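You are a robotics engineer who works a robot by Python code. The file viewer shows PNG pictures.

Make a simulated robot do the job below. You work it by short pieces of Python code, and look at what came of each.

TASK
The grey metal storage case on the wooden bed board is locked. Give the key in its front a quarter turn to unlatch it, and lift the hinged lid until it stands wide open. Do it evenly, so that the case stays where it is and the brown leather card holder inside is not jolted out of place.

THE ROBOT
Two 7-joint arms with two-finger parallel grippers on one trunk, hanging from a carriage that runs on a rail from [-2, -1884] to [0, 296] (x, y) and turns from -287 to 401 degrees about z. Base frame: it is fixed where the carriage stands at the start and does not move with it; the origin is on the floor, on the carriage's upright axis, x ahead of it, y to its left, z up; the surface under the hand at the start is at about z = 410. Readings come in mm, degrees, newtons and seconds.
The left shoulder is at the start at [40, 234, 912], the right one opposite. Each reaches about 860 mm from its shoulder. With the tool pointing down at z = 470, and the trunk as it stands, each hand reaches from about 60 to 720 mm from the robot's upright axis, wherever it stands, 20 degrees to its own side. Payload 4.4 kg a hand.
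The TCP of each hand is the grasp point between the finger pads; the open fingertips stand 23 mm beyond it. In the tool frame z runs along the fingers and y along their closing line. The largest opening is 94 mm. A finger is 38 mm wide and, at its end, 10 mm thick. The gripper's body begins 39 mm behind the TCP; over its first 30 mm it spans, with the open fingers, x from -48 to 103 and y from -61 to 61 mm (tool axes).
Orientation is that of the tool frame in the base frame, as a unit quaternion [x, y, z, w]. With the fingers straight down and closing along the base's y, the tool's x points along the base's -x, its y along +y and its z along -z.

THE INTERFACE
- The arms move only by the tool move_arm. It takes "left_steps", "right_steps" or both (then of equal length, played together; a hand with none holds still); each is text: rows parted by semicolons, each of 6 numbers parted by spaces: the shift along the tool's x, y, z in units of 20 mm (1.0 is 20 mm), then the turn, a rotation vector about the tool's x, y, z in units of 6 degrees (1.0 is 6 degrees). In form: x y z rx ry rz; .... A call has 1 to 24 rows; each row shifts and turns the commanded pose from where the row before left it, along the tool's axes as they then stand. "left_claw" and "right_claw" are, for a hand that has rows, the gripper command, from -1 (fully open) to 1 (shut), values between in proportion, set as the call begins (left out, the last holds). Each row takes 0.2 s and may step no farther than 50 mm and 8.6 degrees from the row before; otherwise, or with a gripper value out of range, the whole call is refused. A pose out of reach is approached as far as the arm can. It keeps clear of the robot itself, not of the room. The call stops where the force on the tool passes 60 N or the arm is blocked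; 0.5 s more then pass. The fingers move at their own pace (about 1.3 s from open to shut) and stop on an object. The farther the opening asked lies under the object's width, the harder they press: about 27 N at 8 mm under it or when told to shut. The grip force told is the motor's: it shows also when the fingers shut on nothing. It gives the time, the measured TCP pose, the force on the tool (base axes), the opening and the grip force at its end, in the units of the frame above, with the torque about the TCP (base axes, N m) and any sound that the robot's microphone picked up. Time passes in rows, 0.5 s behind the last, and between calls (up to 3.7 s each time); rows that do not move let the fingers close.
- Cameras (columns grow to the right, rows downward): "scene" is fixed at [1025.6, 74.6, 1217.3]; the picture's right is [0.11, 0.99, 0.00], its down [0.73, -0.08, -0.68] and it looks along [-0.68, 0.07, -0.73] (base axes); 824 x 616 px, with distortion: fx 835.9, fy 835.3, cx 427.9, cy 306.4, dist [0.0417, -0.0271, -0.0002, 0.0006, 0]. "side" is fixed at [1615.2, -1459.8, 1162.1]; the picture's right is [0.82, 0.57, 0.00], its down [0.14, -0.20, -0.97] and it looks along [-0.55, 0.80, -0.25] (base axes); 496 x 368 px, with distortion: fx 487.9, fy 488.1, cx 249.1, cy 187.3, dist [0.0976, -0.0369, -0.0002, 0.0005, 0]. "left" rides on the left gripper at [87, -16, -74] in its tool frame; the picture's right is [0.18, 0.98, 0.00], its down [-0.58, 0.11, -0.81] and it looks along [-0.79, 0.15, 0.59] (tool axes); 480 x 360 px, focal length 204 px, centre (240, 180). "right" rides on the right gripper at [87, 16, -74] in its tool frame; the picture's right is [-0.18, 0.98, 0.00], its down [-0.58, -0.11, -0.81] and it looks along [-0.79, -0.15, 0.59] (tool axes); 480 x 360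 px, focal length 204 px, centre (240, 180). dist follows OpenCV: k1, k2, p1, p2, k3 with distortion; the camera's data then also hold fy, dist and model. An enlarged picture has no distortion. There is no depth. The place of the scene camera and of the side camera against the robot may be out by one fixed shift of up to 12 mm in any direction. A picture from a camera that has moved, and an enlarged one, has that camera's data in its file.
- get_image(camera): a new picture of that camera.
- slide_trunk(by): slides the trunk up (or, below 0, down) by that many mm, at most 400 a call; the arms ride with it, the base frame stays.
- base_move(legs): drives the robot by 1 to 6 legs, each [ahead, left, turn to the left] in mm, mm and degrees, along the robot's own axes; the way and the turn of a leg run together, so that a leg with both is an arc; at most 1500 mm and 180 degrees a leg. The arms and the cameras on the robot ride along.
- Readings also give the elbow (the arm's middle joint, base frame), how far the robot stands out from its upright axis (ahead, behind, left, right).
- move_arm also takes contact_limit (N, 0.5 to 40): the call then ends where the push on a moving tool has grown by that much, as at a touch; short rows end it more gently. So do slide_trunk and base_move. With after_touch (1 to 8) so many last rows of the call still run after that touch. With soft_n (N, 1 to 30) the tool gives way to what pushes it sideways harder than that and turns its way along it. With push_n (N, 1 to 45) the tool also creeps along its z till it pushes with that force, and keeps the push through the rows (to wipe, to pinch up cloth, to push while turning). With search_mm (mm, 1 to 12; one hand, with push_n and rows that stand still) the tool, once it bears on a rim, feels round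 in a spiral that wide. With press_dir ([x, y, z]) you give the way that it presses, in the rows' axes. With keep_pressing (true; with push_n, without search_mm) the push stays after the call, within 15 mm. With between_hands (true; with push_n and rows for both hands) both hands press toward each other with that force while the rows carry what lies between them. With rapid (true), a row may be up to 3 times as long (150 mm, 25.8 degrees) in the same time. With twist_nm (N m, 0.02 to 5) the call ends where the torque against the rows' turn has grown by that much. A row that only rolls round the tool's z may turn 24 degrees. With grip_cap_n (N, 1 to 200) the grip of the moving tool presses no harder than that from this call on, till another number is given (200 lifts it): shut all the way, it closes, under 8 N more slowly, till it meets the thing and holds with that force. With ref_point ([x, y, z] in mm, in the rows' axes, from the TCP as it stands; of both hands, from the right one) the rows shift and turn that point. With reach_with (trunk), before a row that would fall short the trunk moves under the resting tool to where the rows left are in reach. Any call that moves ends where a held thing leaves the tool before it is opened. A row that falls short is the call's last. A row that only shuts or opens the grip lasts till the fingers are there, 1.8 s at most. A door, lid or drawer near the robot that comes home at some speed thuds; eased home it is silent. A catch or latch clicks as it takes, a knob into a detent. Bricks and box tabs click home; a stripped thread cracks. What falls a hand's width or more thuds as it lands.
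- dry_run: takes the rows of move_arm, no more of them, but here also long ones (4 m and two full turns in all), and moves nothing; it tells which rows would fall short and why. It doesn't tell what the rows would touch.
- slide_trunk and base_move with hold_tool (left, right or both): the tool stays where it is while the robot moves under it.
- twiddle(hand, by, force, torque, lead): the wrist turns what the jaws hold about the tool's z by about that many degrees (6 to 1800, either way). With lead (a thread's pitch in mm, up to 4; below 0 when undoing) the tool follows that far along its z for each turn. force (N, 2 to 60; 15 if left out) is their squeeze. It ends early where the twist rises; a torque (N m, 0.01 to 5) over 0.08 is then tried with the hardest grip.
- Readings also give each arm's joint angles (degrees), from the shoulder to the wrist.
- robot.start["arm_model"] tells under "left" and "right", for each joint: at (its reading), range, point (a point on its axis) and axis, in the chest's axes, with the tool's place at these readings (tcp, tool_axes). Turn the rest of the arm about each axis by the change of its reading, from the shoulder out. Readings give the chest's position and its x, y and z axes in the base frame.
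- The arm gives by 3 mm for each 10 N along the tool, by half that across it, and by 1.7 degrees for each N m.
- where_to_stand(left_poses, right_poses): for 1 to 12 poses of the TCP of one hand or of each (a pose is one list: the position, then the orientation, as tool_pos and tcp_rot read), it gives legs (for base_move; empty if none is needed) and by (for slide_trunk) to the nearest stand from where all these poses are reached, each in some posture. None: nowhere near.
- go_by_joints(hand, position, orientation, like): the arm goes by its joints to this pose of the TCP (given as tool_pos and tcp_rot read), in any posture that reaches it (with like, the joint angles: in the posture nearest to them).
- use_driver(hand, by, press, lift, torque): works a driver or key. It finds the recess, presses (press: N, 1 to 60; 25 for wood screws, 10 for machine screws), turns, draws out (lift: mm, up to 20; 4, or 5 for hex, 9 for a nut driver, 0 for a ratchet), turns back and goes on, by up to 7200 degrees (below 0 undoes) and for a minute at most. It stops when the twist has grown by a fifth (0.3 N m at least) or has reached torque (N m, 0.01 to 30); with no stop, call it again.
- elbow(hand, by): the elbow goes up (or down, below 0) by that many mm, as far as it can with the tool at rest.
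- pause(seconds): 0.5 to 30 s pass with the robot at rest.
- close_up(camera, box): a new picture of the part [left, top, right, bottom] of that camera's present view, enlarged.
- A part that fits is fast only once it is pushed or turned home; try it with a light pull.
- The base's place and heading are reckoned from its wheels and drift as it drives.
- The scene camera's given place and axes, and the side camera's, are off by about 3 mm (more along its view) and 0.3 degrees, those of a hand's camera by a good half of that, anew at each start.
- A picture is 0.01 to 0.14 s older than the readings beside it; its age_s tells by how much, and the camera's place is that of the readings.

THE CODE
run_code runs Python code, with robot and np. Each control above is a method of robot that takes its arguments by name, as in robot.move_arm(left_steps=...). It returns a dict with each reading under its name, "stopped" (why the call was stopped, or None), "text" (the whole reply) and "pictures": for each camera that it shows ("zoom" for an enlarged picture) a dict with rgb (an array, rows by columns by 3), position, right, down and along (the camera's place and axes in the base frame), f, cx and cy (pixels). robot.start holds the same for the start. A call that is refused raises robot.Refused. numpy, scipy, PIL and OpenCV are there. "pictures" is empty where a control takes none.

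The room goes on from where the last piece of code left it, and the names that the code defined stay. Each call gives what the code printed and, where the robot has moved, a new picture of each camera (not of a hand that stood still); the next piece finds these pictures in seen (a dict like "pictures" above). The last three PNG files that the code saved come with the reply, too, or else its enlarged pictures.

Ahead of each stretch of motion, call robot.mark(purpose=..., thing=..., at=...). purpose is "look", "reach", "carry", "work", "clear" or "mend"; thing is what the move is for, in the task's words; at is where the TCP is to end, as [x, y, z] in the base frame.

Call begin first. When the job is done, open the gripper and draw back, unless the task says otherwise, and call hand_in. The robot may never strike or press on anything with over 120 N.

Request:
begin()

```text
The code runs in /workdir/runs/start0.
clock: 0.0
left_tool_pos: [382.8, 368.2, 805.0]
left_tcp_rot: [0.0, 1.0, 0.0, 0.001]
left_contact_force: [0.2, -0.4, 0.0]
left_ft_torque: [-0.01, 0.0, 0.0]
left_width: 94.1
left_grip_force: 0.0
left_joint angles: [47.5, 68.0, -29.0, 126.9, 90.2, -115.2, 50.8]
left_elbow: [172.5, 576.9, 827.0]
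right_tool_pos: [442.5, -73.3, 796.9]
right_tcp_rot: [0.0, 1.0, 0.0, 0.0]
right_contact_force: [0.2, 0.2, 0.0]
right_ft_torque: [0.0, -0.01, 0.03]
right_width: 93.9
right_grip_force: 0.0
right_joint angles: [73.0, 24.6, -61.7, 113.9, 83.5, -115.2, 84.1]
right_elbow: [379.6, -367.5, 822.7]
trunk travel left (down, up): [-49.0, 721.0]
robot x, y, heading: [3.5, 0.5, -0.0]
stands out: [491.0, 94.0, 658.0, 440.0]
chest position: [0.4, -0.9, 912.7]
chest axes: [[1.0, 0.0, 0.0], [0.0, 1.0, 0.0], [0.0, 0.0, 1.0]]
at 0 s; pictures: scene, right, left, side
```

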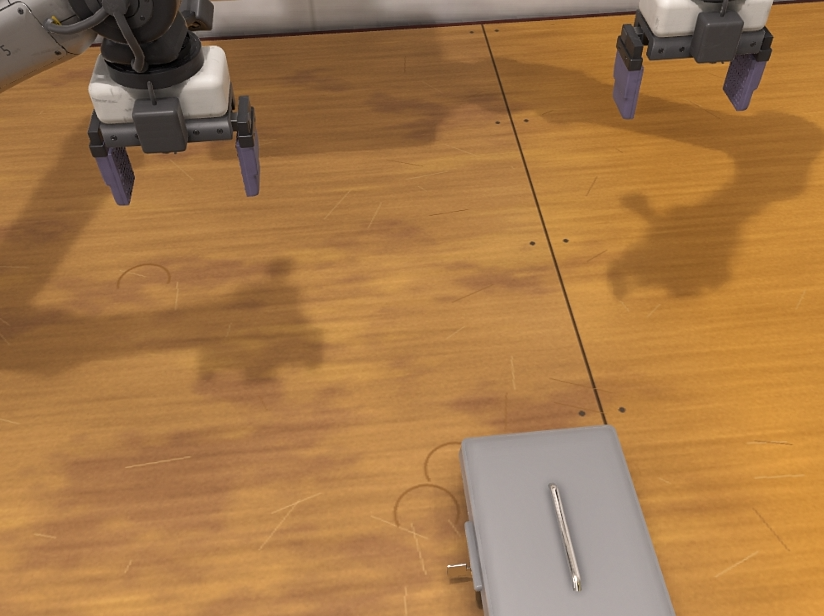

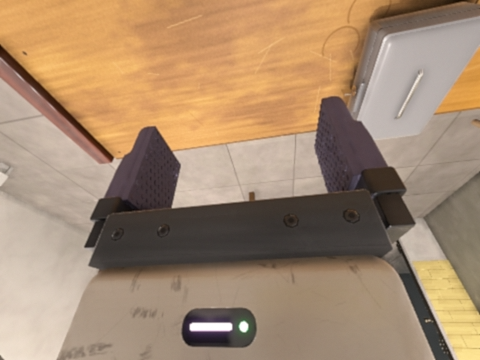

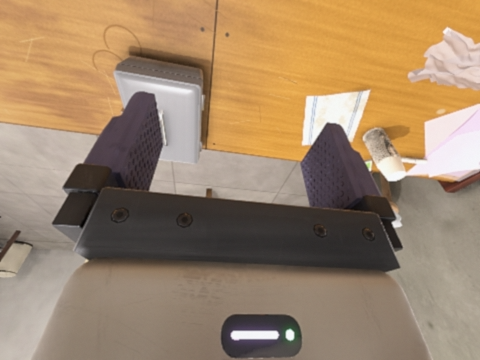

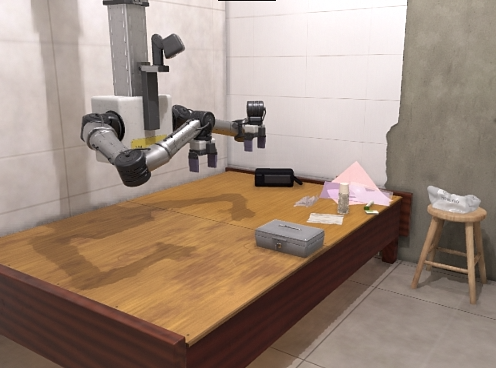

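```python
from PIL import Image
import json
print({k:v for k,v in robot.start.items() if k not in('pictures','text')})
def sv(p,name):
    Image.fromarray(np.asarray(p['rgb']).astype('uint8')).save(name)
z1=robot.close_up(camera='scene',box=[420,400,700,616])['pictures']['zoom']
z2=robot.close_up(camera='side',box=[245,205,335,272])['pictures']['zoom']
z3=robot.close_up(camera='scene',box=[425,510,545,616])['pictures']['zoom']
for z in (z1,z2,z3): print({k:(v if k!='rgb' else v.shape) for k,v in z.items()})
sv(z1,'a.png');sv(z2,'b.png');sv(z3,'c.png')
```

```text
{'stopped': None, 'clock': 0.0, 'left_tool_pos': [382.8, 368.2, 805.0], 'left_tcp_rot': [0.0, 1.0, 0.0, 0.001], 'left_contact_force': [0.2, -0.4, 0.0], 'left_ft_torque': [-0.01, 0.0, 0.0], 'left_width': 94.1, 'left_grip_force': 0.0, 'left_joint angles': [47.5, 68.0, -29.0, 126.9, 90.2, -115.2, 50.8], 'left_elbow': [172.5, 576.9, 827.0], 'right_tool_pos': [442.5, -73.3, 796.9], 'right_tcp_rot': [0.0, 1.0, 0.0, 0.0], 'right_contact_force': [0.2, 0.2, 0.0], 'right_ft_torque': [0.0, -0.01, 0.03], 'right_width': 93.9, 'right_grip_force': 0.0, 'right_joint angles': [73.0, 24.6, -61.7, 113.9, 83.5, -115.2, 84.1], 'right_elbow': [379.6, -367.5, 822.7], 'trunk travel left (down, up)': [-49.0, 721.0], 'robot x, y, heading': [3.5, 0.5, -0.0], 'stands out': [491.0, 94.0, 658.0, 440.0], 'chest position': [0.4, -0.9, 912.7], 'chest axes': [[1.0, 0.0, 0.0], [0.0, 1.0, 0.0], [0.0, 0.0, 1.0]], 'arm_model': {'left': {'at': [47.49, 68.02, -28.96, 126.89, 90.17, -115.16, 50.82], 'range': [[-66.0, 170.0], [-23.0, 147.0], [-147.0, 147.0], [2.0, 144.0], [-164.0, 164.0], [-115.0, 115.0], [-172.0, 172.0]], 'point': [[40.0, 161.4, 0.0], [40.0, 234.4, 0.0], [71.0, 338.5, -28.4], [172.2, 576.0, -84.0], [256.0, 522.7, -39.7], [382.6, 367.4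, 54.4], [382.6, 367.4, -0.6]], 'axis': [[0.0, -1.0, 0.0], [0.6757, 0.0, 0.7372], [-0.276, -0.9273, 0.253], [0.2709, -0.3275, -0.9052], [-0.572, 0.7016, -0.425], [-0.7751, -0.6319, -0.0001], [0.0, -0.0001, 1.0]], 'slides': [False, False, False, False, False, False, False], 'tcp': [382.6, 367.4, -107.6], 'tool_axes': [[-1.0, -0.0001, 0.0], [-0.0001, 1.0, 0.0001], [0.0, 0.0001, -1.0]]}, 'right': {'at': [73.05, 24.56, -61.67, 113.93, 83.54, -115.17, 84.07], 'range': [[-66.0, 170.0], [-23.0, 147.0], [-147.0, 147.0], [2.0, 144.0], [-164.0, 164.0], [-115.0, 115.0], [-172.0, 172.0]], 'point': [[40.0, -161.4, 0.0], [40.0, -234.3, 0.0], [137.8, -281.0, -29.8], [381.1, -364.9, -88.4], [421.9, -272.9, -47.3], [442.6, -73.6, 46.7], [442.6, -73.6, -8.3]], 'axis': [[0.0, -1.0, 0.0], [-0.2915, 0.0, -0.9566], [0.87, -0.4156, -0.2652], [0.068, -0.4317, 0.8995], [0.0934, 0.9003, 0.425], [0.9946, -0.1033, 0.0003], [0.0003, -0.0003, -1.0]], 'slides': [False, False, False, False, False, False, False], 'tcp': [442.6, -73.7, -115.3], 'tool_axes': [[-1.0, -0.0001, -0.0003], [-0.0001, 1.0, -0.0003], [0.0003, -0.0003, -1.0]]}}}
{'position': array([1025.6,   74.6, 1217.3]), 'right': array([0.1097, 0.994 , 0.    ]), 'down': array([ 0.7279, -0.0803, -0.681 ]), 'along': array([-0.6769,  0.0747, -0.7323]), 'f': 2383.5, 'cx': 37.2, 'cy': -266.1, 'age_s': 0.065, 'rgb': (613, 824, 3)}
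{'position': array([ 1615.2, -1459.8,  1162.1]), 'right': array([0.823, 0.568, 0.   ]), 'down': array([ 0.141 , -0.2043, -0.9687]), 'along': array([-0.5502,  0.7973, -0.2483]), 'f': 2694.3, 'cx': 23.0, 'cy': -97.7, 'age_s': 0.042, 'rgb': (369, 496, 3)}
{'position': array([1025.6,   74.6, 1217.3]), 'right': array([0.1097, 0.994 , 0.    ]), 'down': array([ 0.7279, -0.0803, -0.681 ]), 'along': array([-0.6769,  0.0747, -0.7323]), 'f': 4871.3, 'cx': 80.5, 'cy': -1183.8, 'age_s': 0.065, 'rgb': (613, 824, 3)}
at 0 s; pictures: a.png, b.png, c.png
```

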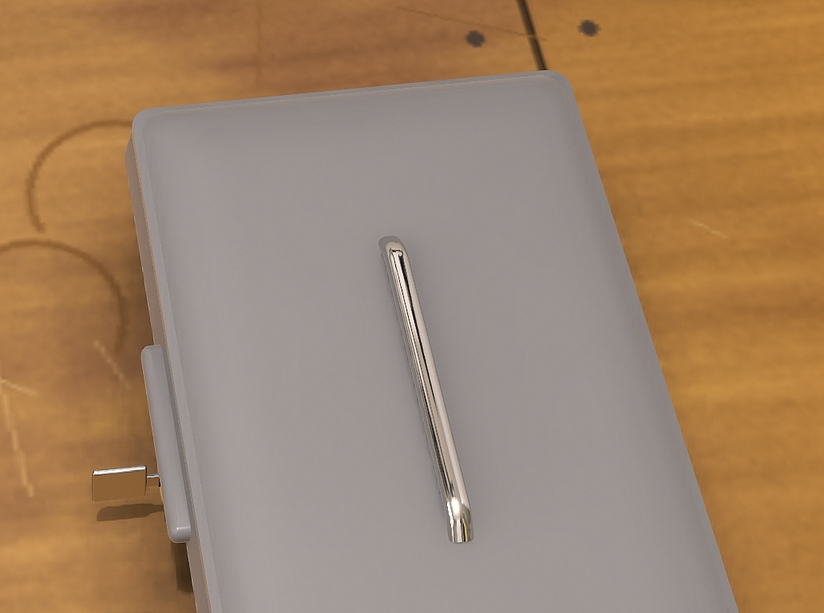

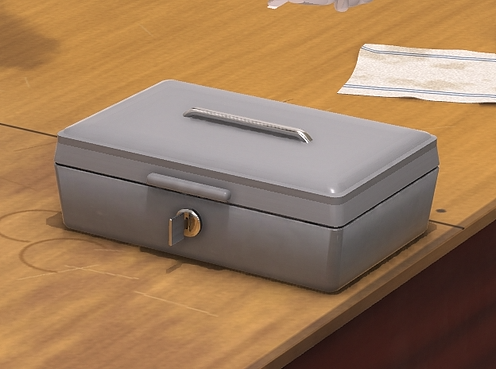

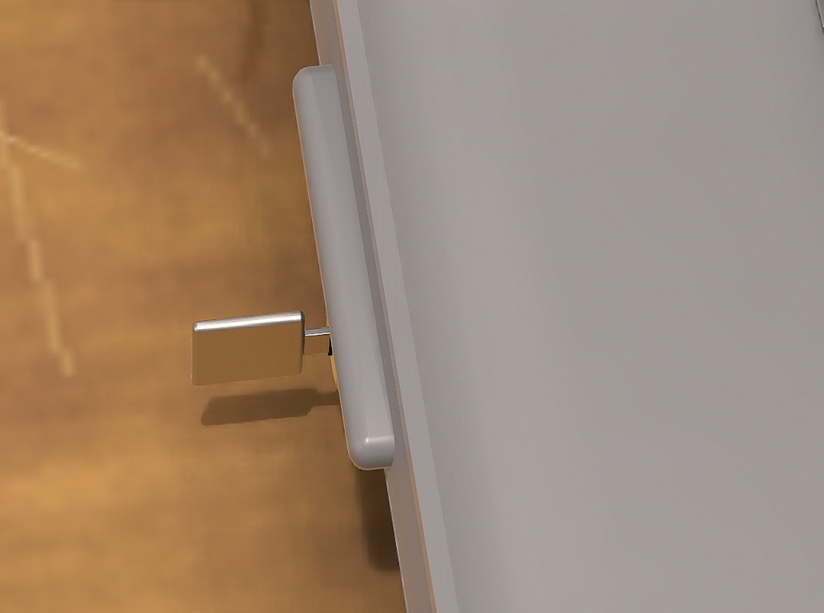

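```python
z4=robot.close_up(camera='side',box=[262,228,302,258])['pictures']['zoom']
z5=robot.close_up(camera='left',box=[90,40,250,170])['pictures']['zoom']
z6=robot.close_up(camera='right',box=[320,0,480,145])['pictures']['zoom']
for z in (z4,z5,z6): print({k:(v if k!='rgb' else v.shape) for k,v in z.items()})
def sv2(p,name,s=2):
    im=Image.fromarray(np.asarray(p['rgb']).astype('uint8')); im.resize((im.width*s,im.height*s),Image.LANCZOS).save(name)
sv2(z4,'a.png');sv2(z5,'b.png');sv2(z6,'c.png')
```

```text
{'position': array([ 1615.2, -1459.8,  1162.1]), 'right': array([0.823, 0.568, 0.   ]), 'down': array([ 0.141 , -0.2043, -0.9687]), 'along': array([-0.5502,  0.7973, -0.2483]), 'f': 6011.9, 'cx': -156.7, 'cy': -500.4, 'age_s': 0.042, 'rgb': (369, 496, 3)}
{'position': array([295.7, 350.4, 880. ]), 'right': array([-0.1837,  0.983 ,  0.0024]), 'down': array([0.5813, 0.1067, 0.8066]), 'along': array([ 0.7927,  0.1496, -0.591 ]), 'f': 565.2, 'cx': 433.8, 'cy': 387.7, 'age_s': 0.049, 'rgb': (360, 480, 3)}
{'position': array([356. , -55.2, 871.6]), 'right': array([0.1846, 0.9828, 0.0012]), 'down': array([ 0.5808, -0.11  ,  0.8066]), 'along': array([ 0.7928, -0.1483, -0.5911]), 'f': 506.7, 'cx': -115.9, 'cy': 446.9, 'age_s': 0.026, 'rgb': (360, 480, 3)}
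at 0 s; pictures: a.png, b.png, c.png
```

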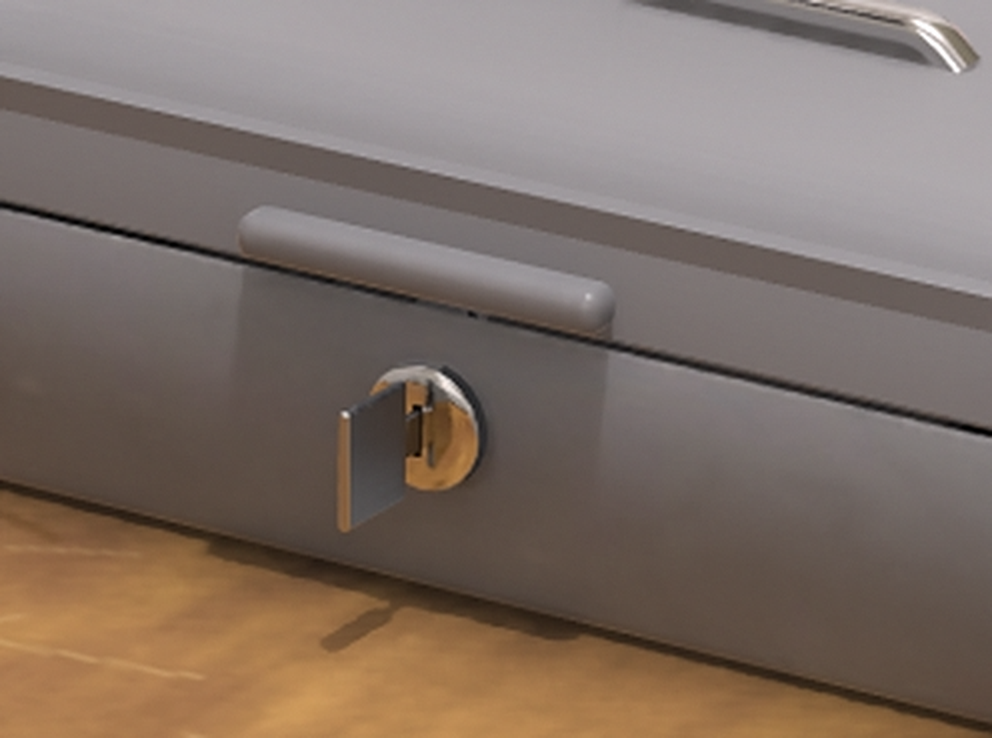

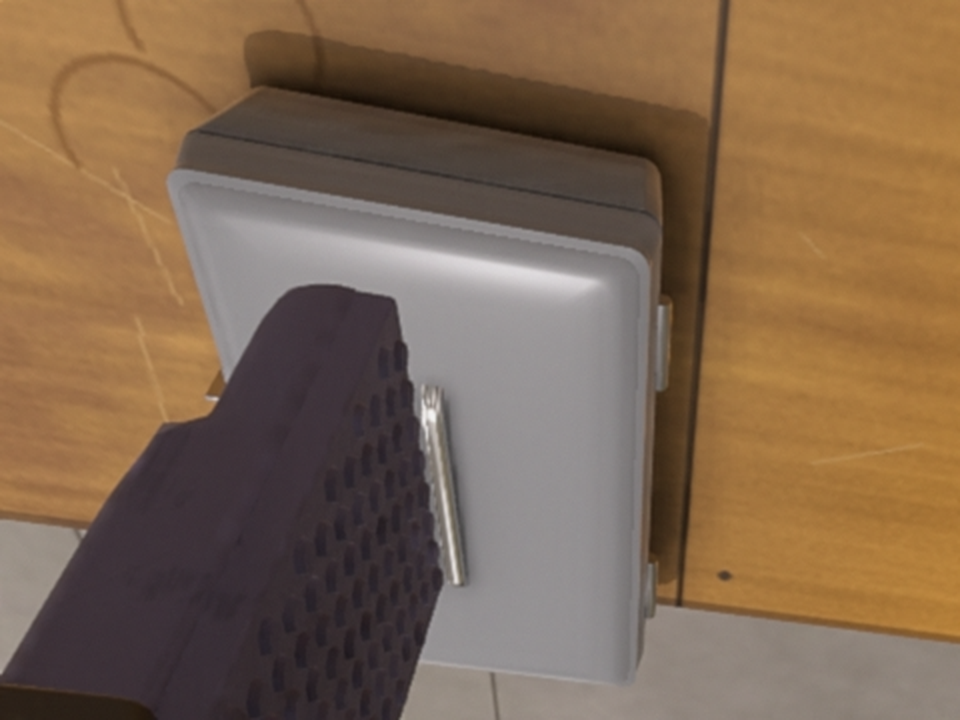

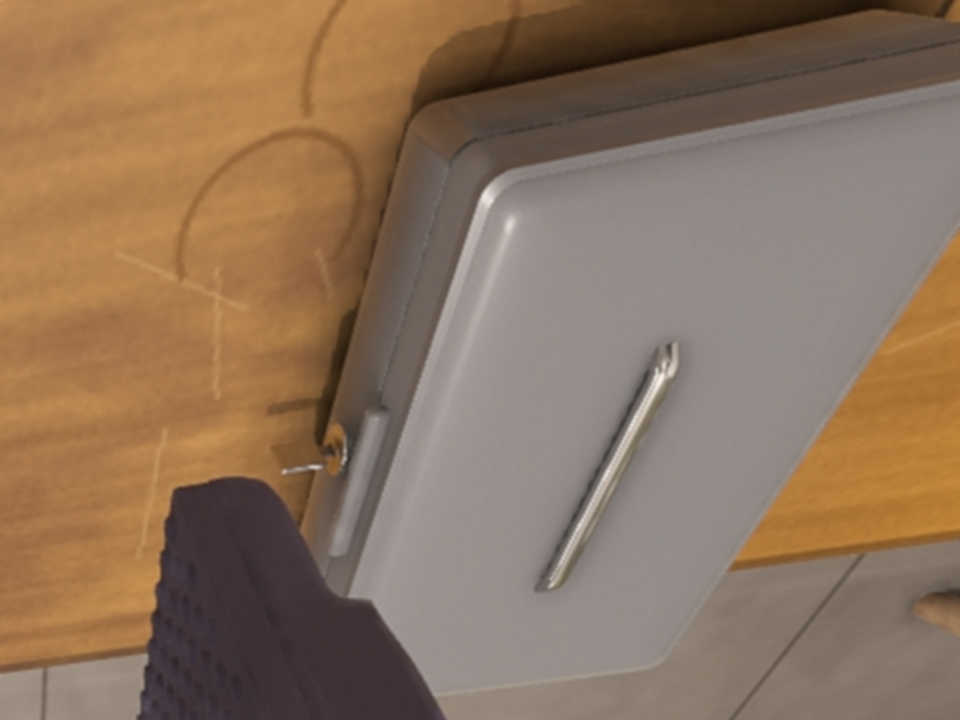

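```python
def ray(p,u,v):
    d=np.array(p['along'])+np.array(p['right'])*(u-p['cx'])/p['f']+np.array(p['down'])*(v-p['cy'])/p.get('fy',p['f'])
    return np.array(p['position'],float),d/np.linalg.norm(d)
def tri(obs):
    A=np.zeros((3,3));b=np.zeros(3);R=[ray(*o) for o in obs]
    for o,d in R:
        M=np.eye(3)-np.outer(d,d);A+=M;b+=M@o
    x=np.linalg.solve(A,b)
    return x.round(1),[round(float(np.linalg.norm(np.cross(x-o,d))),1) for o,d in R]
def onz(p,u,v,z):
    o,d=ray(p,u,v);return (o+d*(z-o[2])/d[2]).round(1)
def proj(p,X):
    d=np.array(X,float)-p['position'];z=d@p['along']
    return np.array([p['cx']+p['f']*(d@p['right'])/z,p['cy']+p.get('fy',p['f'])*(d@p['down'])/z])
P={'key_ot':[(z3,195,324),(z4,172.5,207),(z6,141.5,235.5),(z5,104,199)],
'key_ob':[(z3,193,383),(z4,172.5,265),(z6,136,223.5)],
'key_it':[(z3,302,314),(z4,202,191),(z6,161,232.5)],
'h_near':[(z1,392,238),(z2,186,113),(z6,334,171.5),(z5,216,193)],
'h_far':[(z1,460,541),(z2,308,141),(z6,273,295),(z5,229,292.5)],
'lip_near':[(z3,305,75),(z4,126,110),(z6,186,205)],
'lip_far':[(z3,365,450),(z4,295,149),(z6,168,276)],
'c_fn':[(z1,137,113),(z2,60,131),(z6,247,90),(z5,86,87)],
'c_bn':[(z1,562,74),(z2,168,80),(z5,322,127)],
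}
for k,o in P.items():
    print(k,'all',tri(o),'fixed',tri(o[:2]),'hands',tri(o[2:]) if len(o)>3 else '')
print('c_ff',tri([(z2,338,197),(z6,175,353)]))
print('c_bf',tri([(z2,436,136),(z6,330,332),(z5,316,341)]))
print('bottom fn', onz(z2,65,228,410),onz(z6,210,55,410),onz(z5,128,43,410))
print('bottom ff', onz(z2,333,293,410),'bf',onz(z2,427,231,410))
print('scratch', tri([(z1,32,493),(z6,108,199),(z5,91,151)]))
print('screw', tri([(z2,441,211),(z5,362,288)]))
```

```text
key_ot all (array([652.7, 127.1, 446.5]), [9.2, 1.6, 1.0, 7.9]) fixed (array([652.5, 133.2, 443.6]), [4.5, 4.5]) hands (array([645.2, 123.2, 454.3]), [0.7, 0.7])
key_ob all (array([653.9, 131.2, 423.6]), [5.3, 4.7, 2.2]) fixed (array([653.3, 133. , 423.4]), [4.8, 4.8]) hands 
key_it all (array([653.9, 148.5, 444. ]), [5.5, 4.4, 3.6]) fixed (array([652.8, 151.4, 443.6]), [4.5, 4.5]) hands 
h_near all (array([597.7, 238.4, 486.6]), [9.4, 1.5, 1.5, 8.4]) fixed (array([596.5, 245.8, 483.3]), [4.4, 4.4]) hands (array([590.7, 232.3, 494.1]), [0.5, 0.5])
h_far all (array([707.8, 237.2, 487.4]), [9.4, 3.3, 2.6, 8.0]) fixed (array([706.6, 243.6, 483.1]), [5.6, 5.6]) hands (array([697.5, 232.1, 496.9]), [0.7, 0.7])
lip_near all (array([619.6, 154. , 462.7]), [5.1, 4.4, 3.5]) fixed (array([619.6, 156.1, 463.6]), [4.3, 4.3]) hands 
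lip_far all (array([686.8, 154.3, 464.3]), [5.4, 5.1, 1.8]) fixed (array([686. , 156. , 463.9]), [5.1, 5.1]) hands 
c_fn all (array([531.6, 158.8, 481. ]), [8.8, 1.8, 1.5, 8.6]) fixed (array([532.6, 164.5, 479.2]), [3.8, 3.8]) hands (array([525.6, 153.9, 488.2]), [1.0, 1.0])
c_bn all (array([532.6, 318.3, 479.2]), [8.7, 2.0, 7.8]) fixed (array([530.7, 325.8, 476.4]), [4.1, 4.1]) hands 
c_ff (array([768.6, 170.9, 480.3]), [4.9, 4.9])
c_bf (array([770.2, 314.5, 482.3]), [1.9, 2.9, 3.0])
bottom fn [544.2 148.7 410. ] [531.8 161.1 410. ] [528.7 156.5 410. ]
bottom ff [773.5 151.7 410. ] bf [774.6 300.1 410. ]
scratch (array([638.1, 106.9, 401.5]), [9.3, 0.4, 9.2])
screw (array([758.9, 354.8, 405. ]), [1.0, 1.0])
at 0 s; pictures: none, as the robot has not moved
```

```python
g1=robot.close_up(camera='scene',box=[70,60,290,225])['pictures']['zoom']
g2=robot.close_up(camera='scene',box=[595,0,795,150])['pictures']['zoom']
g3=robot.close_up(camera='side',box=[170,90,290,180])['pictures']['zoom']
import cv2
def draw(p,pts,name,s=1):
    im=np.ascontiguousarray(np.asarray(p['rgb']).astype('uint8'))
    im=cv2.resize(im,None,fx=s,fy=s,interpolation=cv2.INTER_CUBIC)
    for X in pts:
        u,v=(proj(p,X)+0.5)*s-0.5
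        if abs(u)<1e4 and abs(v)<1e4: cv2.circle(im,(int(round(u)),int(round(v))),2,(255,0,0),-1)
    Image.fromarray(im).save(name)
pts=[]
for h in('left','right'):
    T=np.array(robot.start[h+'_tool_pos'])
    for sy in(-1,1):
        for yy in(47,57):
            for xx in(-19,0,19): pts.append(T+[xx,sy*yy,-23])
draw(g1,pts,'a.png');draw(g2,pts,'b.png');draw(g3,pts,'c.png',2)
```

```text
at 0 s; pictures: a.png, b.png, c.png
```

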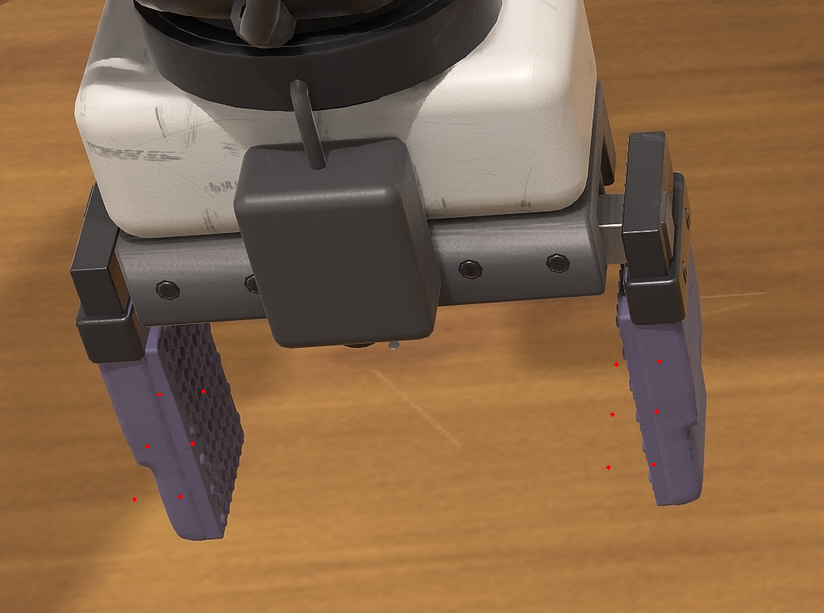

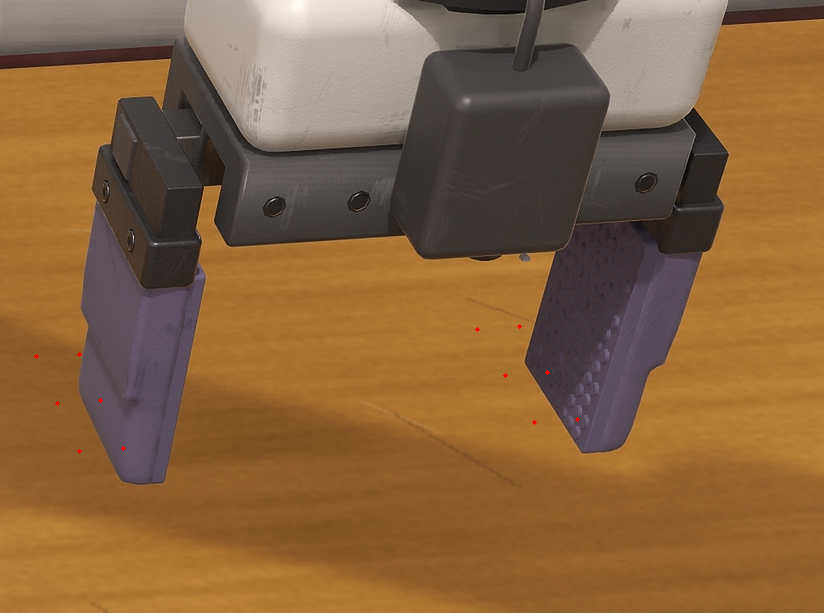

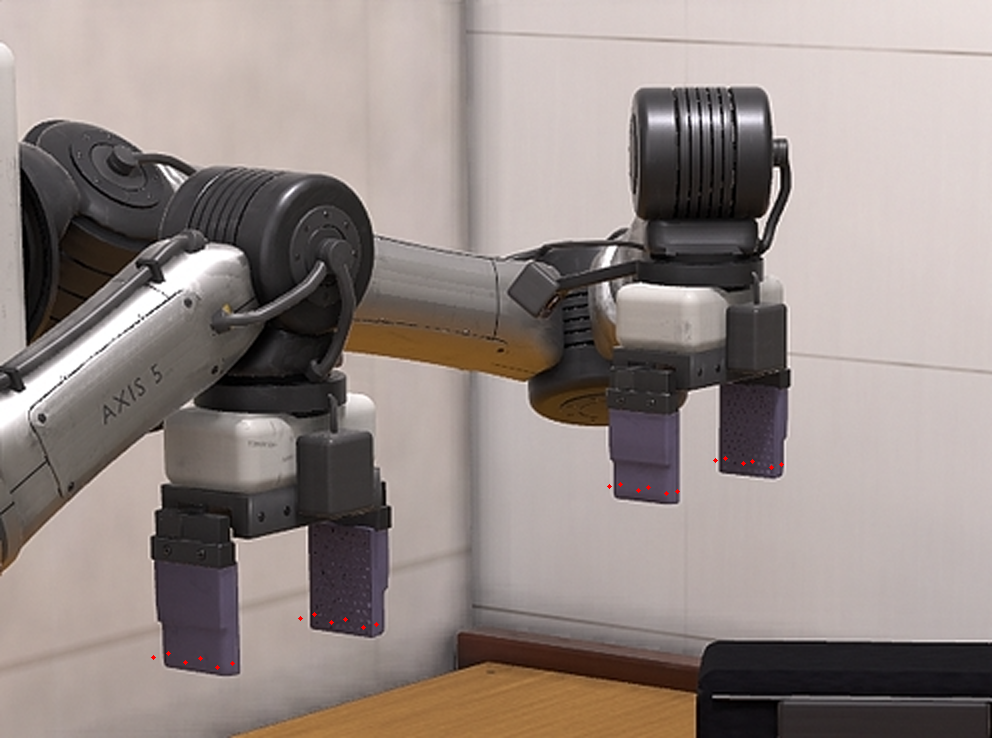

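```python
from scipy.optimize import least_squares
from scipy.spatial.transform import Rotation as Rot, Slerp
for p in (z1,z3,g1,g2): p['cam']='scene'
for p in (z2,z4,g3): p['cam']='side'
z5['cam']='left'; z6['cam']='right'
TR=np.array(robot.start['right_tool_pos']);TL=np.array(robot.start['left_tool_pos'])
known=[(g1,222,539,TR+[19,-47,-23]),(g1,243,435,TR+[-19,-47,-23]),(g1,657,505,TR+[19,47,-23]),
(g2,164,483,TL+[19,-47,-23]),(g2,583,452,TL+[19,47,-23]),(g2,525,362,TL+[-19,47,-23]),
(g3,81.5,333,TR+[-19,-57,-23]),(g3,120,336.5,TR+[19,-47,-23]),(g3,155,314,TR+[-19,47,-23]),(g3,192,317.5,TR+[19,57,-23]),
(g3,306.5,248.5,TL+[-19,-57,-23]),(g3,340,251,TL+[19,-47,-23]),(g3,360,235.5,TL+[-19,47,-23]),(g3,392,238,TL+[19,57,-23])]
P['scratch']=[(z1,32,493),(z6,108,199),(z5,91,151)]
P['screw']=[(z2,441,211),(z5,362,288)]
P['c_bf']=[(z2,436,136),(z6,330,332),(z5,316,341)]
cams=['scene','side','left','right']
def corr(p,c):
    q=dict(p);R=Rot.from_rotvec(np.radians(c[3:6]))
    q['position']=np.array(p['position'])+c[:3]
    for k in('right','down','along'): q[k]=R.apply(np.array(p[k],float))
    return q
names=list(P)
def res(x):
    C={c:x[6*i:6*i+6] for i,c in enumerate(cams)};X=x[24:].reshape(-1,3);r=[]
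    for c in cams:
        s=(8,0.3) if c in('scene','side') else (1.5,0.2)
        r+=list(C[c][:3]/s[0])+list(C[c][3:]/s[1])
    def add(p,u,v,Y,s):
        q=corr(p,C[p['cam']]);d=np.linalg.norm(Y-q['position'])
        r.extend((proj(q,Y)-[u,v])*d/q['f']/s)
    for p,u,v,Y in known: add(p,u,v,Y,1.0)
    for n,Y in zip(names,X):
        for p,u,v in P[n]: add(p,u,v,Y,0.8 if n[0] in 'ks' else 2)
    return np.array(r)
x0=np.r_[np.zeros(24),np.concatenate([tri(P[n])[0] for n in names])]
S=least_squares(res,x0);C={c:S.x[6*i:6*i+6] for i,c in enumerate(cams)}
for c in cams: print(c,C[c].round(2))
for n,Y in zip(names,S.x[24:].reshape(-1,3)): print(n,Y.round(1))
print(np.sqrt(np.mean(S.fun**2)))
cz=lambda p:corr(p,C[p['cam']])
```

```text
scene [-6.89 -6.93  2.56 -0.27  0.24 -0.01]
side [  1.19 -10.62   1.37   0.11   0.13  -0.06]
left [ 1.4   0.9   0.04  0.05 -0.14  0.17]
right [ 0.57 -0.14  0.4  -0.   -0.04 -0.13]
key_ot [649.6 124.  452. ]
key_ob [649.8 124.4 431.7]
key_it [649.9 141.1 452. ]
h_near [594.6 234.2 492.3]
h_far [703.9 234.  492.7]
lip_near [615.8 146.6 470.8]
lip_far [682.5 147.4 471.8]
c_fn [529.1 155.  486.9]
c_bn [528.9 314.2 485.6]
scratch [634.3 103.7 409.1]
screw [756.8 356.6 409. ]
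c_bf [769.5 314.6 485.4]
0.48989982462835846
at 0 s; pictures: none, as the robot has not moved
```

```python
def cu(cam,box):
    p=robot.close_up(camera=cam,box=box)['pictures']['zoom'];p['cam']=cam;return p
def ony(p,u,v,y):
    o,d=ray(p,u,v);return (o+d*(y-o[1])/d[1]).round(1)
def onx(p,u,v,x):
    o,d=ray(p,u,v);return (o+d*(x-o[0])/d[0]).round(1)
sc0=dict(robot.start['pictures']['scene'],cam='scene');sd0=dict(robot.start['pictures']['side'],cam='side')
print('bed rear edge',onz(cz(sc0),482,24,410),onz(cz(sc0),300,36,410),onz(cz(sc0),800,3,410))
print('bed corners',onz(cz(sd0),186,343,410),onz(cz(sd0),226,171,410),onz(cz(sd0),402,199,410))
G1,G2,G3=cz(g1),cz(g2),cz(g3)
print('rail right hand lower +x corners',onz(G1,143,325,TR[2]+39)-TR,onz(G1,603,292,TR[2]+39)-TR)
print('rail left hand lower +x corners',onz(G2,228,246,TL[2]+39)-TL,onz(G2,672,219,TL[2]+39)-TL)
print('block',onz(G1,277,346,TR[2]+39)-TR,onz(G1,432,338,TR[2]+39)-TR)
g4=cu('side',[180,125,228,175]);g5=cu('side',[225,95,275,155]);g6=cu('side',[70,70,290,200])
sv2(g4,'a.png');sv2(g5,'b.png');sv2(g6,'c.png')
```

```text
bed rear edge [-471.   333.8  410. ] [-467.   -17.9  410. ] [-478.3  978.6  410. ]
bed corners [ 784.6 -573.1  410. ] [-482.7 1282.4  410. ] [ 808.3 1250.8  410. ]
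rail right hand lower +x corners [ 25.  -46.3  39. ] [24.5 47.5 39. ]
rail left hand lower +x corners [ 25.1 -47.6  39. ] [25.7 47.  39. ]
block [ 35.5 -17.9  39. ] [36.5 13.4 39. ]
at 0 s; pictures: a.png, b.png, c.png
```

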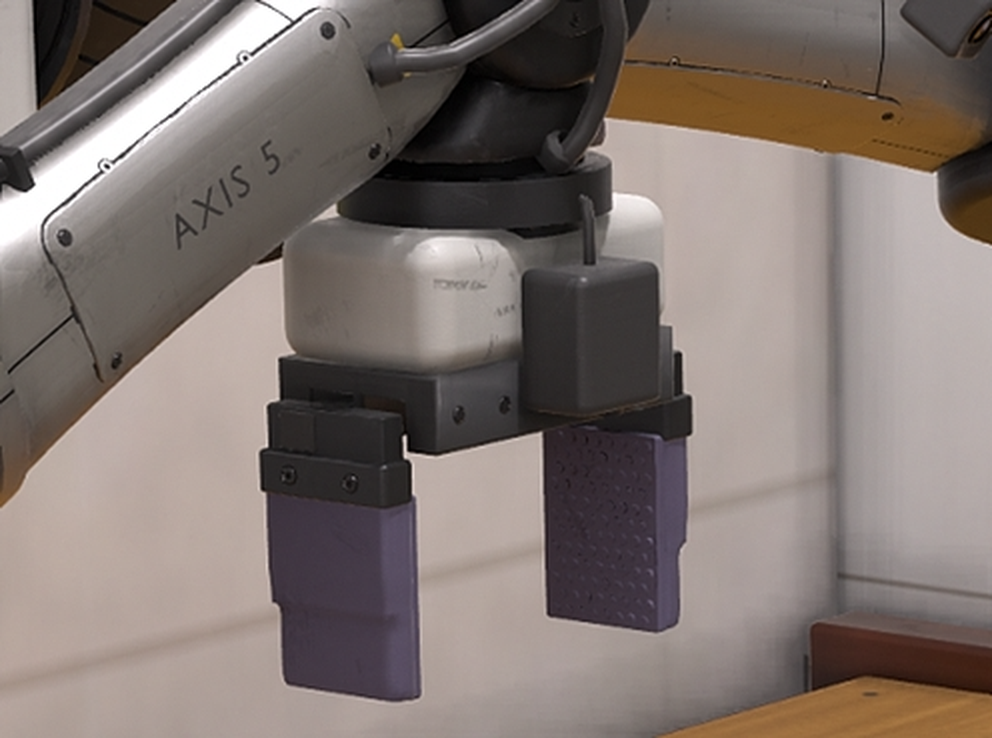

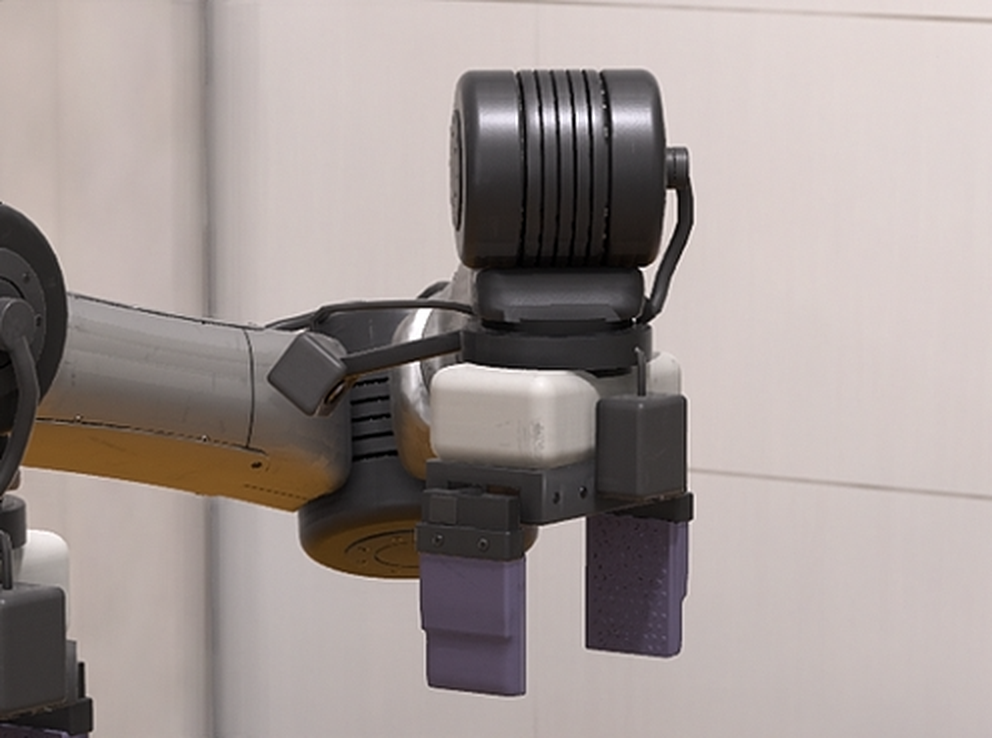

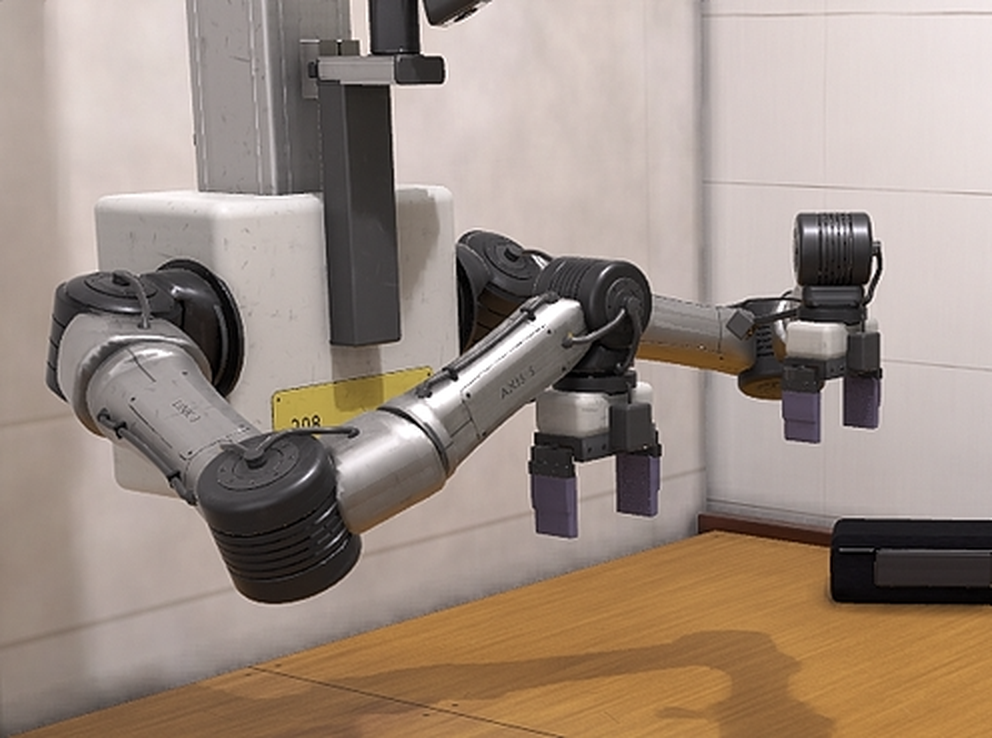

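```python
def Rtool(pitch,roll,yaw=0):
    t=np.radians(pitch)
    z=np.array([0,np.cos(t),-np.sin(t)]);x=np.array([0,np.sin(t),np.cos(t)]);y=np.cross(z,x)
    return Rot.from_euler('z',yaw,degrees=True)*Rot.from_matrix(np.c_[x,y,z])*Rot.from_euler('z',roll,degrees=True)
AM=robot.start['arm_model']['right']
def fk(q):
    R=np.eye(3);t=np.zeros(3);pts=[]
    for i in range(7):
        a=np.array(AM['axis'][i]);p=np.array(AM['point'][i]);pts.append(R@p+t)
        Ri=Rot.from_rotvec(a/np.linalg.norm(a)*np.radians(q[i]-AM['at'][i])).as_matrix()
        t=t+R@(p-Ri@p);R=R@Ri
    return R@np.array(AM['tcp'])+t,R@np.array(AM['tool_axes']).T,pts
lo,hi=np.array(AM['range']).T
def ik(p,R,q0,y0,psi,zc=912.7):
    B=Rot.from_euler('z',psi,degrees=True);o=np.array([0,y0,zc])
    pl=B.inv().apply(p-o);Rl=(B.inv()*R).as_matrix()
    q0=np.clip(q0,lo+.5,hi-.5)
    def f(q):
        a,b,_=fk(q);return np.r_[a-pl,200*Rot.from_matrix(b@Rl.T).as_rotvec(),0.02*(q-q0)]
    s=least_squares(f,q0,bounds=(lo,hi))
    return s.x,np.linalg.norm(s.fun[:6]),B.apply(fk(s.x)[2][3])+o
def tip2tcp(tip,R): return np.array(tip,float)-R.apply([0,0,23])
poses=[]
for roll in(0,50,100): R=Rtool(28,roll);poses.append((tip2tcp([650,135,442],R),R))
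for a in(0,30,60,90,110):
    R=Rtool(max(20,a-5),90);r=np.radians(a)
    tip=np.array([650,318-150*np.cos(r)+13*np.sin(r),465+150*np.sin(r)+13*np.cos(r)]);poses.append((tip2tcp(tip,R),R))
print(robot.where_to_stand(right_poses=[list(map(float,p))+list(map(float,R.as_quat())) for p,R in poses])['text'])
for y0,psi in((100,40),(150,30),(50,45)):
    q=np.array(AM['at']);print(y0,psi)
    B=Rot.from_euler('z',psi,degrees=True);p0=B.apply(TR)+[0,y0,0];R0=B*Rot.from_quat([0,1,0,0])
    sl=Slerp([0,1],Rot.concatenate([R0,poses[0][1]]))
    print('turn',np.degrees((R0.inv()*poses[0][1]).magnitude()))
    for s in np.linspace(.1,.9,9): q,e,el=ik(p0+(poses[0][0]-p0)*s,sl(s),q,y0,psi)
    for p,R in poses:
        q,e,el=ik(p,R,q,y0,psi);print(q.round(),round(e,1),el.round())
```

```text
legs: [[0.0, 0.0, 90.0]]
by: 0.0
100 40
turn 137.52255868476027
[  9.  46. -21.  71. 118. -46.  91.] 0.0 [ 405. -206.  652.]
[ 12.  50. -30.  71. 127. -42. 137.] 0.0 [ 419. -213.  669.]
[ 24.  57. -56.  71. 154. -34. 172.] 0.0 [ 457. -215.  715.]
[ 22.  55. -49.  73. 155. -36. 161.] 0.0 [ 452. -209.  704.]
[ 42.  65. -72.  87. 157. -24. 172.] 0.0 [ 493. -217.  781.]
[  94.   56. -131.   90.  164.  -14.  172.] 76.5 [ 549. -133.  908.]
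[ 102.   32. -147.   70.  164.  -33.  172.] 161.1 [549.  14. 954.]
[  80.    2. -147.    2.  150.  -87.  172.] 181.3 [458. 183. 819.]
150 30
turn 129.2445828611236
[ 20.  39. -26.  63. 113. -55.  89.] 0.0 [ 376. -166.  642.]
[ 22.  42. -32.  63. 119. -52. 137.] 0.0 [ 385. -173.  653.]
[ 36.  51. -67.  63. 152. -42. 172.] 0.0 [ 430. -186.  711.]
[ 35.  49. -60.  66. 154. -43. 161.] 0.0 [ 426. -181.  703.]
[ 53.  57. -81.  80. 156. -31. 172.] 0.0 [ 462. -196.  777.]
[  94.   46. -131.   85.  164.  -20.  172.] 70.8 [ 519. -115.  910.]
[ 101.   22. -147.   64.  164.  -39.  172.] 151.6 [519.  38. 952.]
[  80.   -5. -147.    2.  148.  -86.  172.] 171.2 [439. 191. 821.]
50 45
turn 141.70226510789837
[  7.  46. -19.  73. 117. -41.  94.] 0.0 [ 423. -229.  651.]
[ 10.  50. -29.  73. 127. -37. 139.] 0.0 [ 440. -235.  670.]
[ 22.  58. -54.  73. 156. -29. 172.] 0.0 [ 479. -234.  716.]
[ 19.  56. -46.  75. 157. -31. 161.] 0.0 [ 472. -228.  703.]
[ 41.  65. -70.  88. 159. -20. 172.] 0.0 [ 516. -230.  782.]
[  91.   58. -128.   90.  164.  -11.  172.] 83.6 [ 565. -147.  897.]
[ 100.   33. -146.   67.  164.  -33.  172.] 169.2 [557.   4. 945.]
[  80.    5. -147.    2.  152.  -84.  172.] 189.0 [461. 160. 819.]
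at 0 s; pictures: scene, side
```

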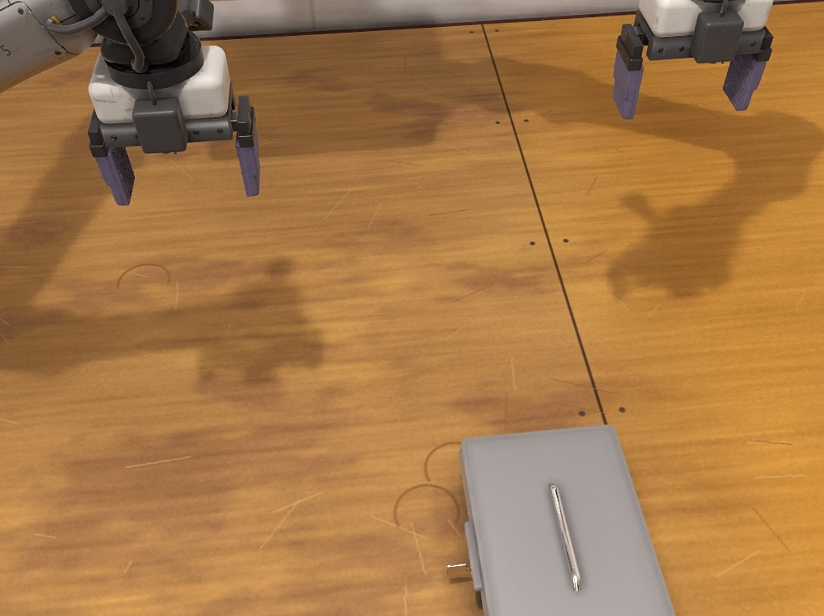

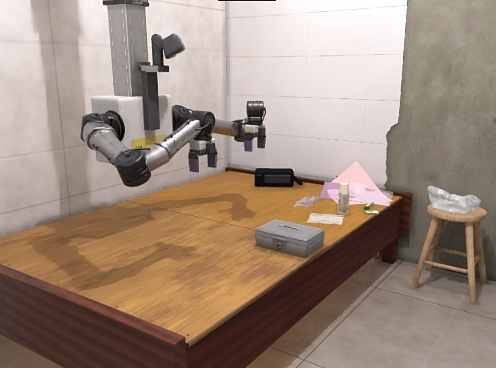

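```python
poses=[]
for roll in(0,-50,-102): R=Rtool(28,roll);poses.append((tip2tcp([650,135,442],R),R))
for a in(0,15,30,45,60,75,90,100,110):
    R=Rtool(max(20,a-5),-90);r=np.radians(a)
    tip=np.array([650,318-150*np.cos(r)+13*np.sin(r),465+150*np.sin(r)+13*np.cos(r)]);poses.append((tip2tcp(tip,R),R))
for y0,psi in((100,40),(150,35),(130,40)):
    q=np.array(AM['at']);print(y0,psi)
    B=Rot.from_euler('z',psi,degrees=True);p0=B.apply(TR)+[0,y0,0];R0=B*Rot.from_quat([0,1,0,0])
    sl=Slerp([0,1],Rot.concatenate([R0,poses[0][1]]))
    for s in np.linspace(.1,.9,9):
        q,e,el=ik(p0+(poses[0][0]-p0)*s,sl(s),q,y0,psi)
        if y0==130: print('   ',q.round(),round(e,1))
    for p,R in poses:
        q,e,el=ik(p,R,q,y0,psi);print(q.round(),round(e,1),el.round())
```

```text
100 40
[  9.  46. -21.  71. 118. -46.  91.] 0.0 [ 405. -206.  652.]
[  8.  43. -15.  71. 112. -49.  43.] 0.0 [ 394. -199.  639.]
[  7.  40. -11.  71. 107. -52.  -8.] 0.0 [ 385. -192.  629.]
[  9.  38. -10.  73. 112. -52.   2.] 0.0 [ 386. -180.  624.]
[  9.  41. -10.  80. 111. -50.  10.] 0.0 [ 394. -192.  635.]
[ 12.  46. -15.  87. 103. -47.  24.] 0.0 [ 415. -199.  657.]
[ 23.  48. -23.  92.  83. -55.  49.] 0.0 [ 452. -181.  685.]
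[ 36.  45. -32.  91.  70. -70.  63.] 0.0 [ 484. -129.  704.]
[ 48.  38. -41.  84.  63. -86.  69.] 0.0 [507. -59. 725.]
[ 59.  28. -49.  71.  57. -97.  70.] 0.0 [512.  22. 752.]
[  64.   20.  -55.   57.   54. -101.   67.] 0.0 [503.  82. 773.]
[  71.    8.  -60.   35.   50. -102.   61.] 0.0 [474. 155. 803.]
150 35
[ 13.  45. -23.  68. 118. -52.  87.] 0.0 [ 387. -178.  653.]
[ 12.  42. -17.  68. 113. -55.  39.] 0.0 [ 378. -171.  642.]
[ 11.  40. -13.  68. 108. -57. -12.] 0.0 [ 371. -164.  632.]
[ 12.  38. -12.  70. 114. -57.  -0.] 0.0 [ 371. -153.  627.]
[ 11.  41. -12.  77. 112. -55.   7.] 0.0 [ 377. -167.  638.]
[ 14.  45. -16.  84. 105. -52.  20.] 0.0 [ 395. -175.  658.]
[ 24.  48. -25.  91.  86. -57.  44.] 0.0 [ 431. -163.  687.]
[ 37.  45. -34.  91.  73. -71.  58.] 0.0 [ 465. -117.  705.]
[ 49.  38. -42.  86.  64. -86.  66.] 0.0 [491. -51. 725.]
[ 58.  28. -51.  74.  58. -97.  68.] 0.0 [503.  27. 750.]
[  64.   20.  -56.   62.   55. -102.   67.] 0.0 [499.  84. 769.]
[  69.   10.  -61.   44.   51. -104.   62.] 0.0 [480. 150. 792.]
130 40
    [  66.   32.  -58.  116.   83. -108.   89.] 0.0
    [  59.   39.  -55.  116.   83. -100.   92.] 0.0
    [ 51.  46. -50. 115.  83. -91.  94.] 0.0
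    [ 42.  51. -46. 113.  86. -81.  95.] 0.0
    [ 34.  56. -43. 109.  89. -71.  95.] 0.0
    [ 26.  58. -39. 104.  95. -62.  95.] 0.0
    [ 19.  58. -34.  97. 102. -55.  93.] 0.0
    [ 13.  56. -30.  90. 109. -50.  90.] 0.0
    [  8.  53. -25.  81. 116. -48.  88.] 0.0
[  7.  48. -20.  71. 122. -47.  87.] 0.0 [ 402. -195.  661.]
[  5.  45. -14.  71. 116. -50.  40.] 0.0 [ 391. -188.  647.]
[  4.  42.  -9.  71. 110. -54. -11.] 0.0 [ 381. -180.  635.]
[  6.  41.  -8.  74. 116. -53.   0.] 0.0 [ 381. -170.  630.]
[  5.  44.  -8.  80. 114. -51.   7.] 0.0 [ 389. -183.  643.]
[  8.  49. -13.  87. 107. -47.  21.] 0.0 [ 410. -192.  667.]
[ 19.  52. -22.  94.  87. -54.  46.] 0.0 [ 447. -177.  696.]
[ 33.  49. -30.  94.  73. -69.  62.] 0.0 [ 480. -128.  710.]
[ 46.  42. -39.  88.  64. -85.  69.] 0.0 [505. -58. 726.]
[ 56.  32. -48.  76.  58. -98.  70.] 0.0 [515.  22. 747.]
[  62.   25.  -54.   65.   55. -103.   69.] 0.0 [511.  79. 764.]
[  67.   15.  -59.   48.   51. -106.   65.] 0.0 [493. 143. 785.]
at 0 s; pictures: none, as the robot has not moved
```

```python
robot.mark(purpose='reach',thing='the key in the case front',at=[386,358,797])
r=robot.base_move(legs=[[0,135,40]])
print(r['text'])
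```

```text
clock: 2.8
left_tool_pos: [51.3, 652.9, 803.7]
left_tcp_rot: [-0.345, 0.939, 0.001, 0.0]
left_contact_force: [0.9, 0.6, -0.2]
left_ft_torque: [-0.04, 0.01, -0.01]
left_width: 94.1
left_grip_force: 0.0
left_joint angles: [47.5, 68.0, -29.0, 126.9, 90.2, -115.2, 50.8]
left_elbow: [-242.0, 674.9, 827.3]
right_tool_pos: [383.7, 354.4, 796.2]
right_tcp_rot: [-0.345, 0.938, -0.001, 0.0]
right_contact_force: [-0.5, -0.4, -0.5]
right_ft_torque: [-0.02, -0.04, 0.02]
right_width: 93.9
right_grip_force: 0.0
right_joint angles: [73.0, 24.6, -61.7, 113.9, 83.5, -115.2, 84.1]
right_elbow: [523.8, 94.7, 823.7]
trunk travel left (down, up): [-49.0, 721.0]
robot x, y, heading: [0.4, 126.9, 40.4]
stands out: [490.0, 94.0, 659.0, 439.0]
chest position: [-0.7, 125.2, 912.2]
chest axes: [[0.7614, 0.6483, -0.0004], [-0.6483, 0.7614, 0.0004], [0.0005, -0.0001, 1.0]]
at 3 s; pictures: scene, right, left, side
```

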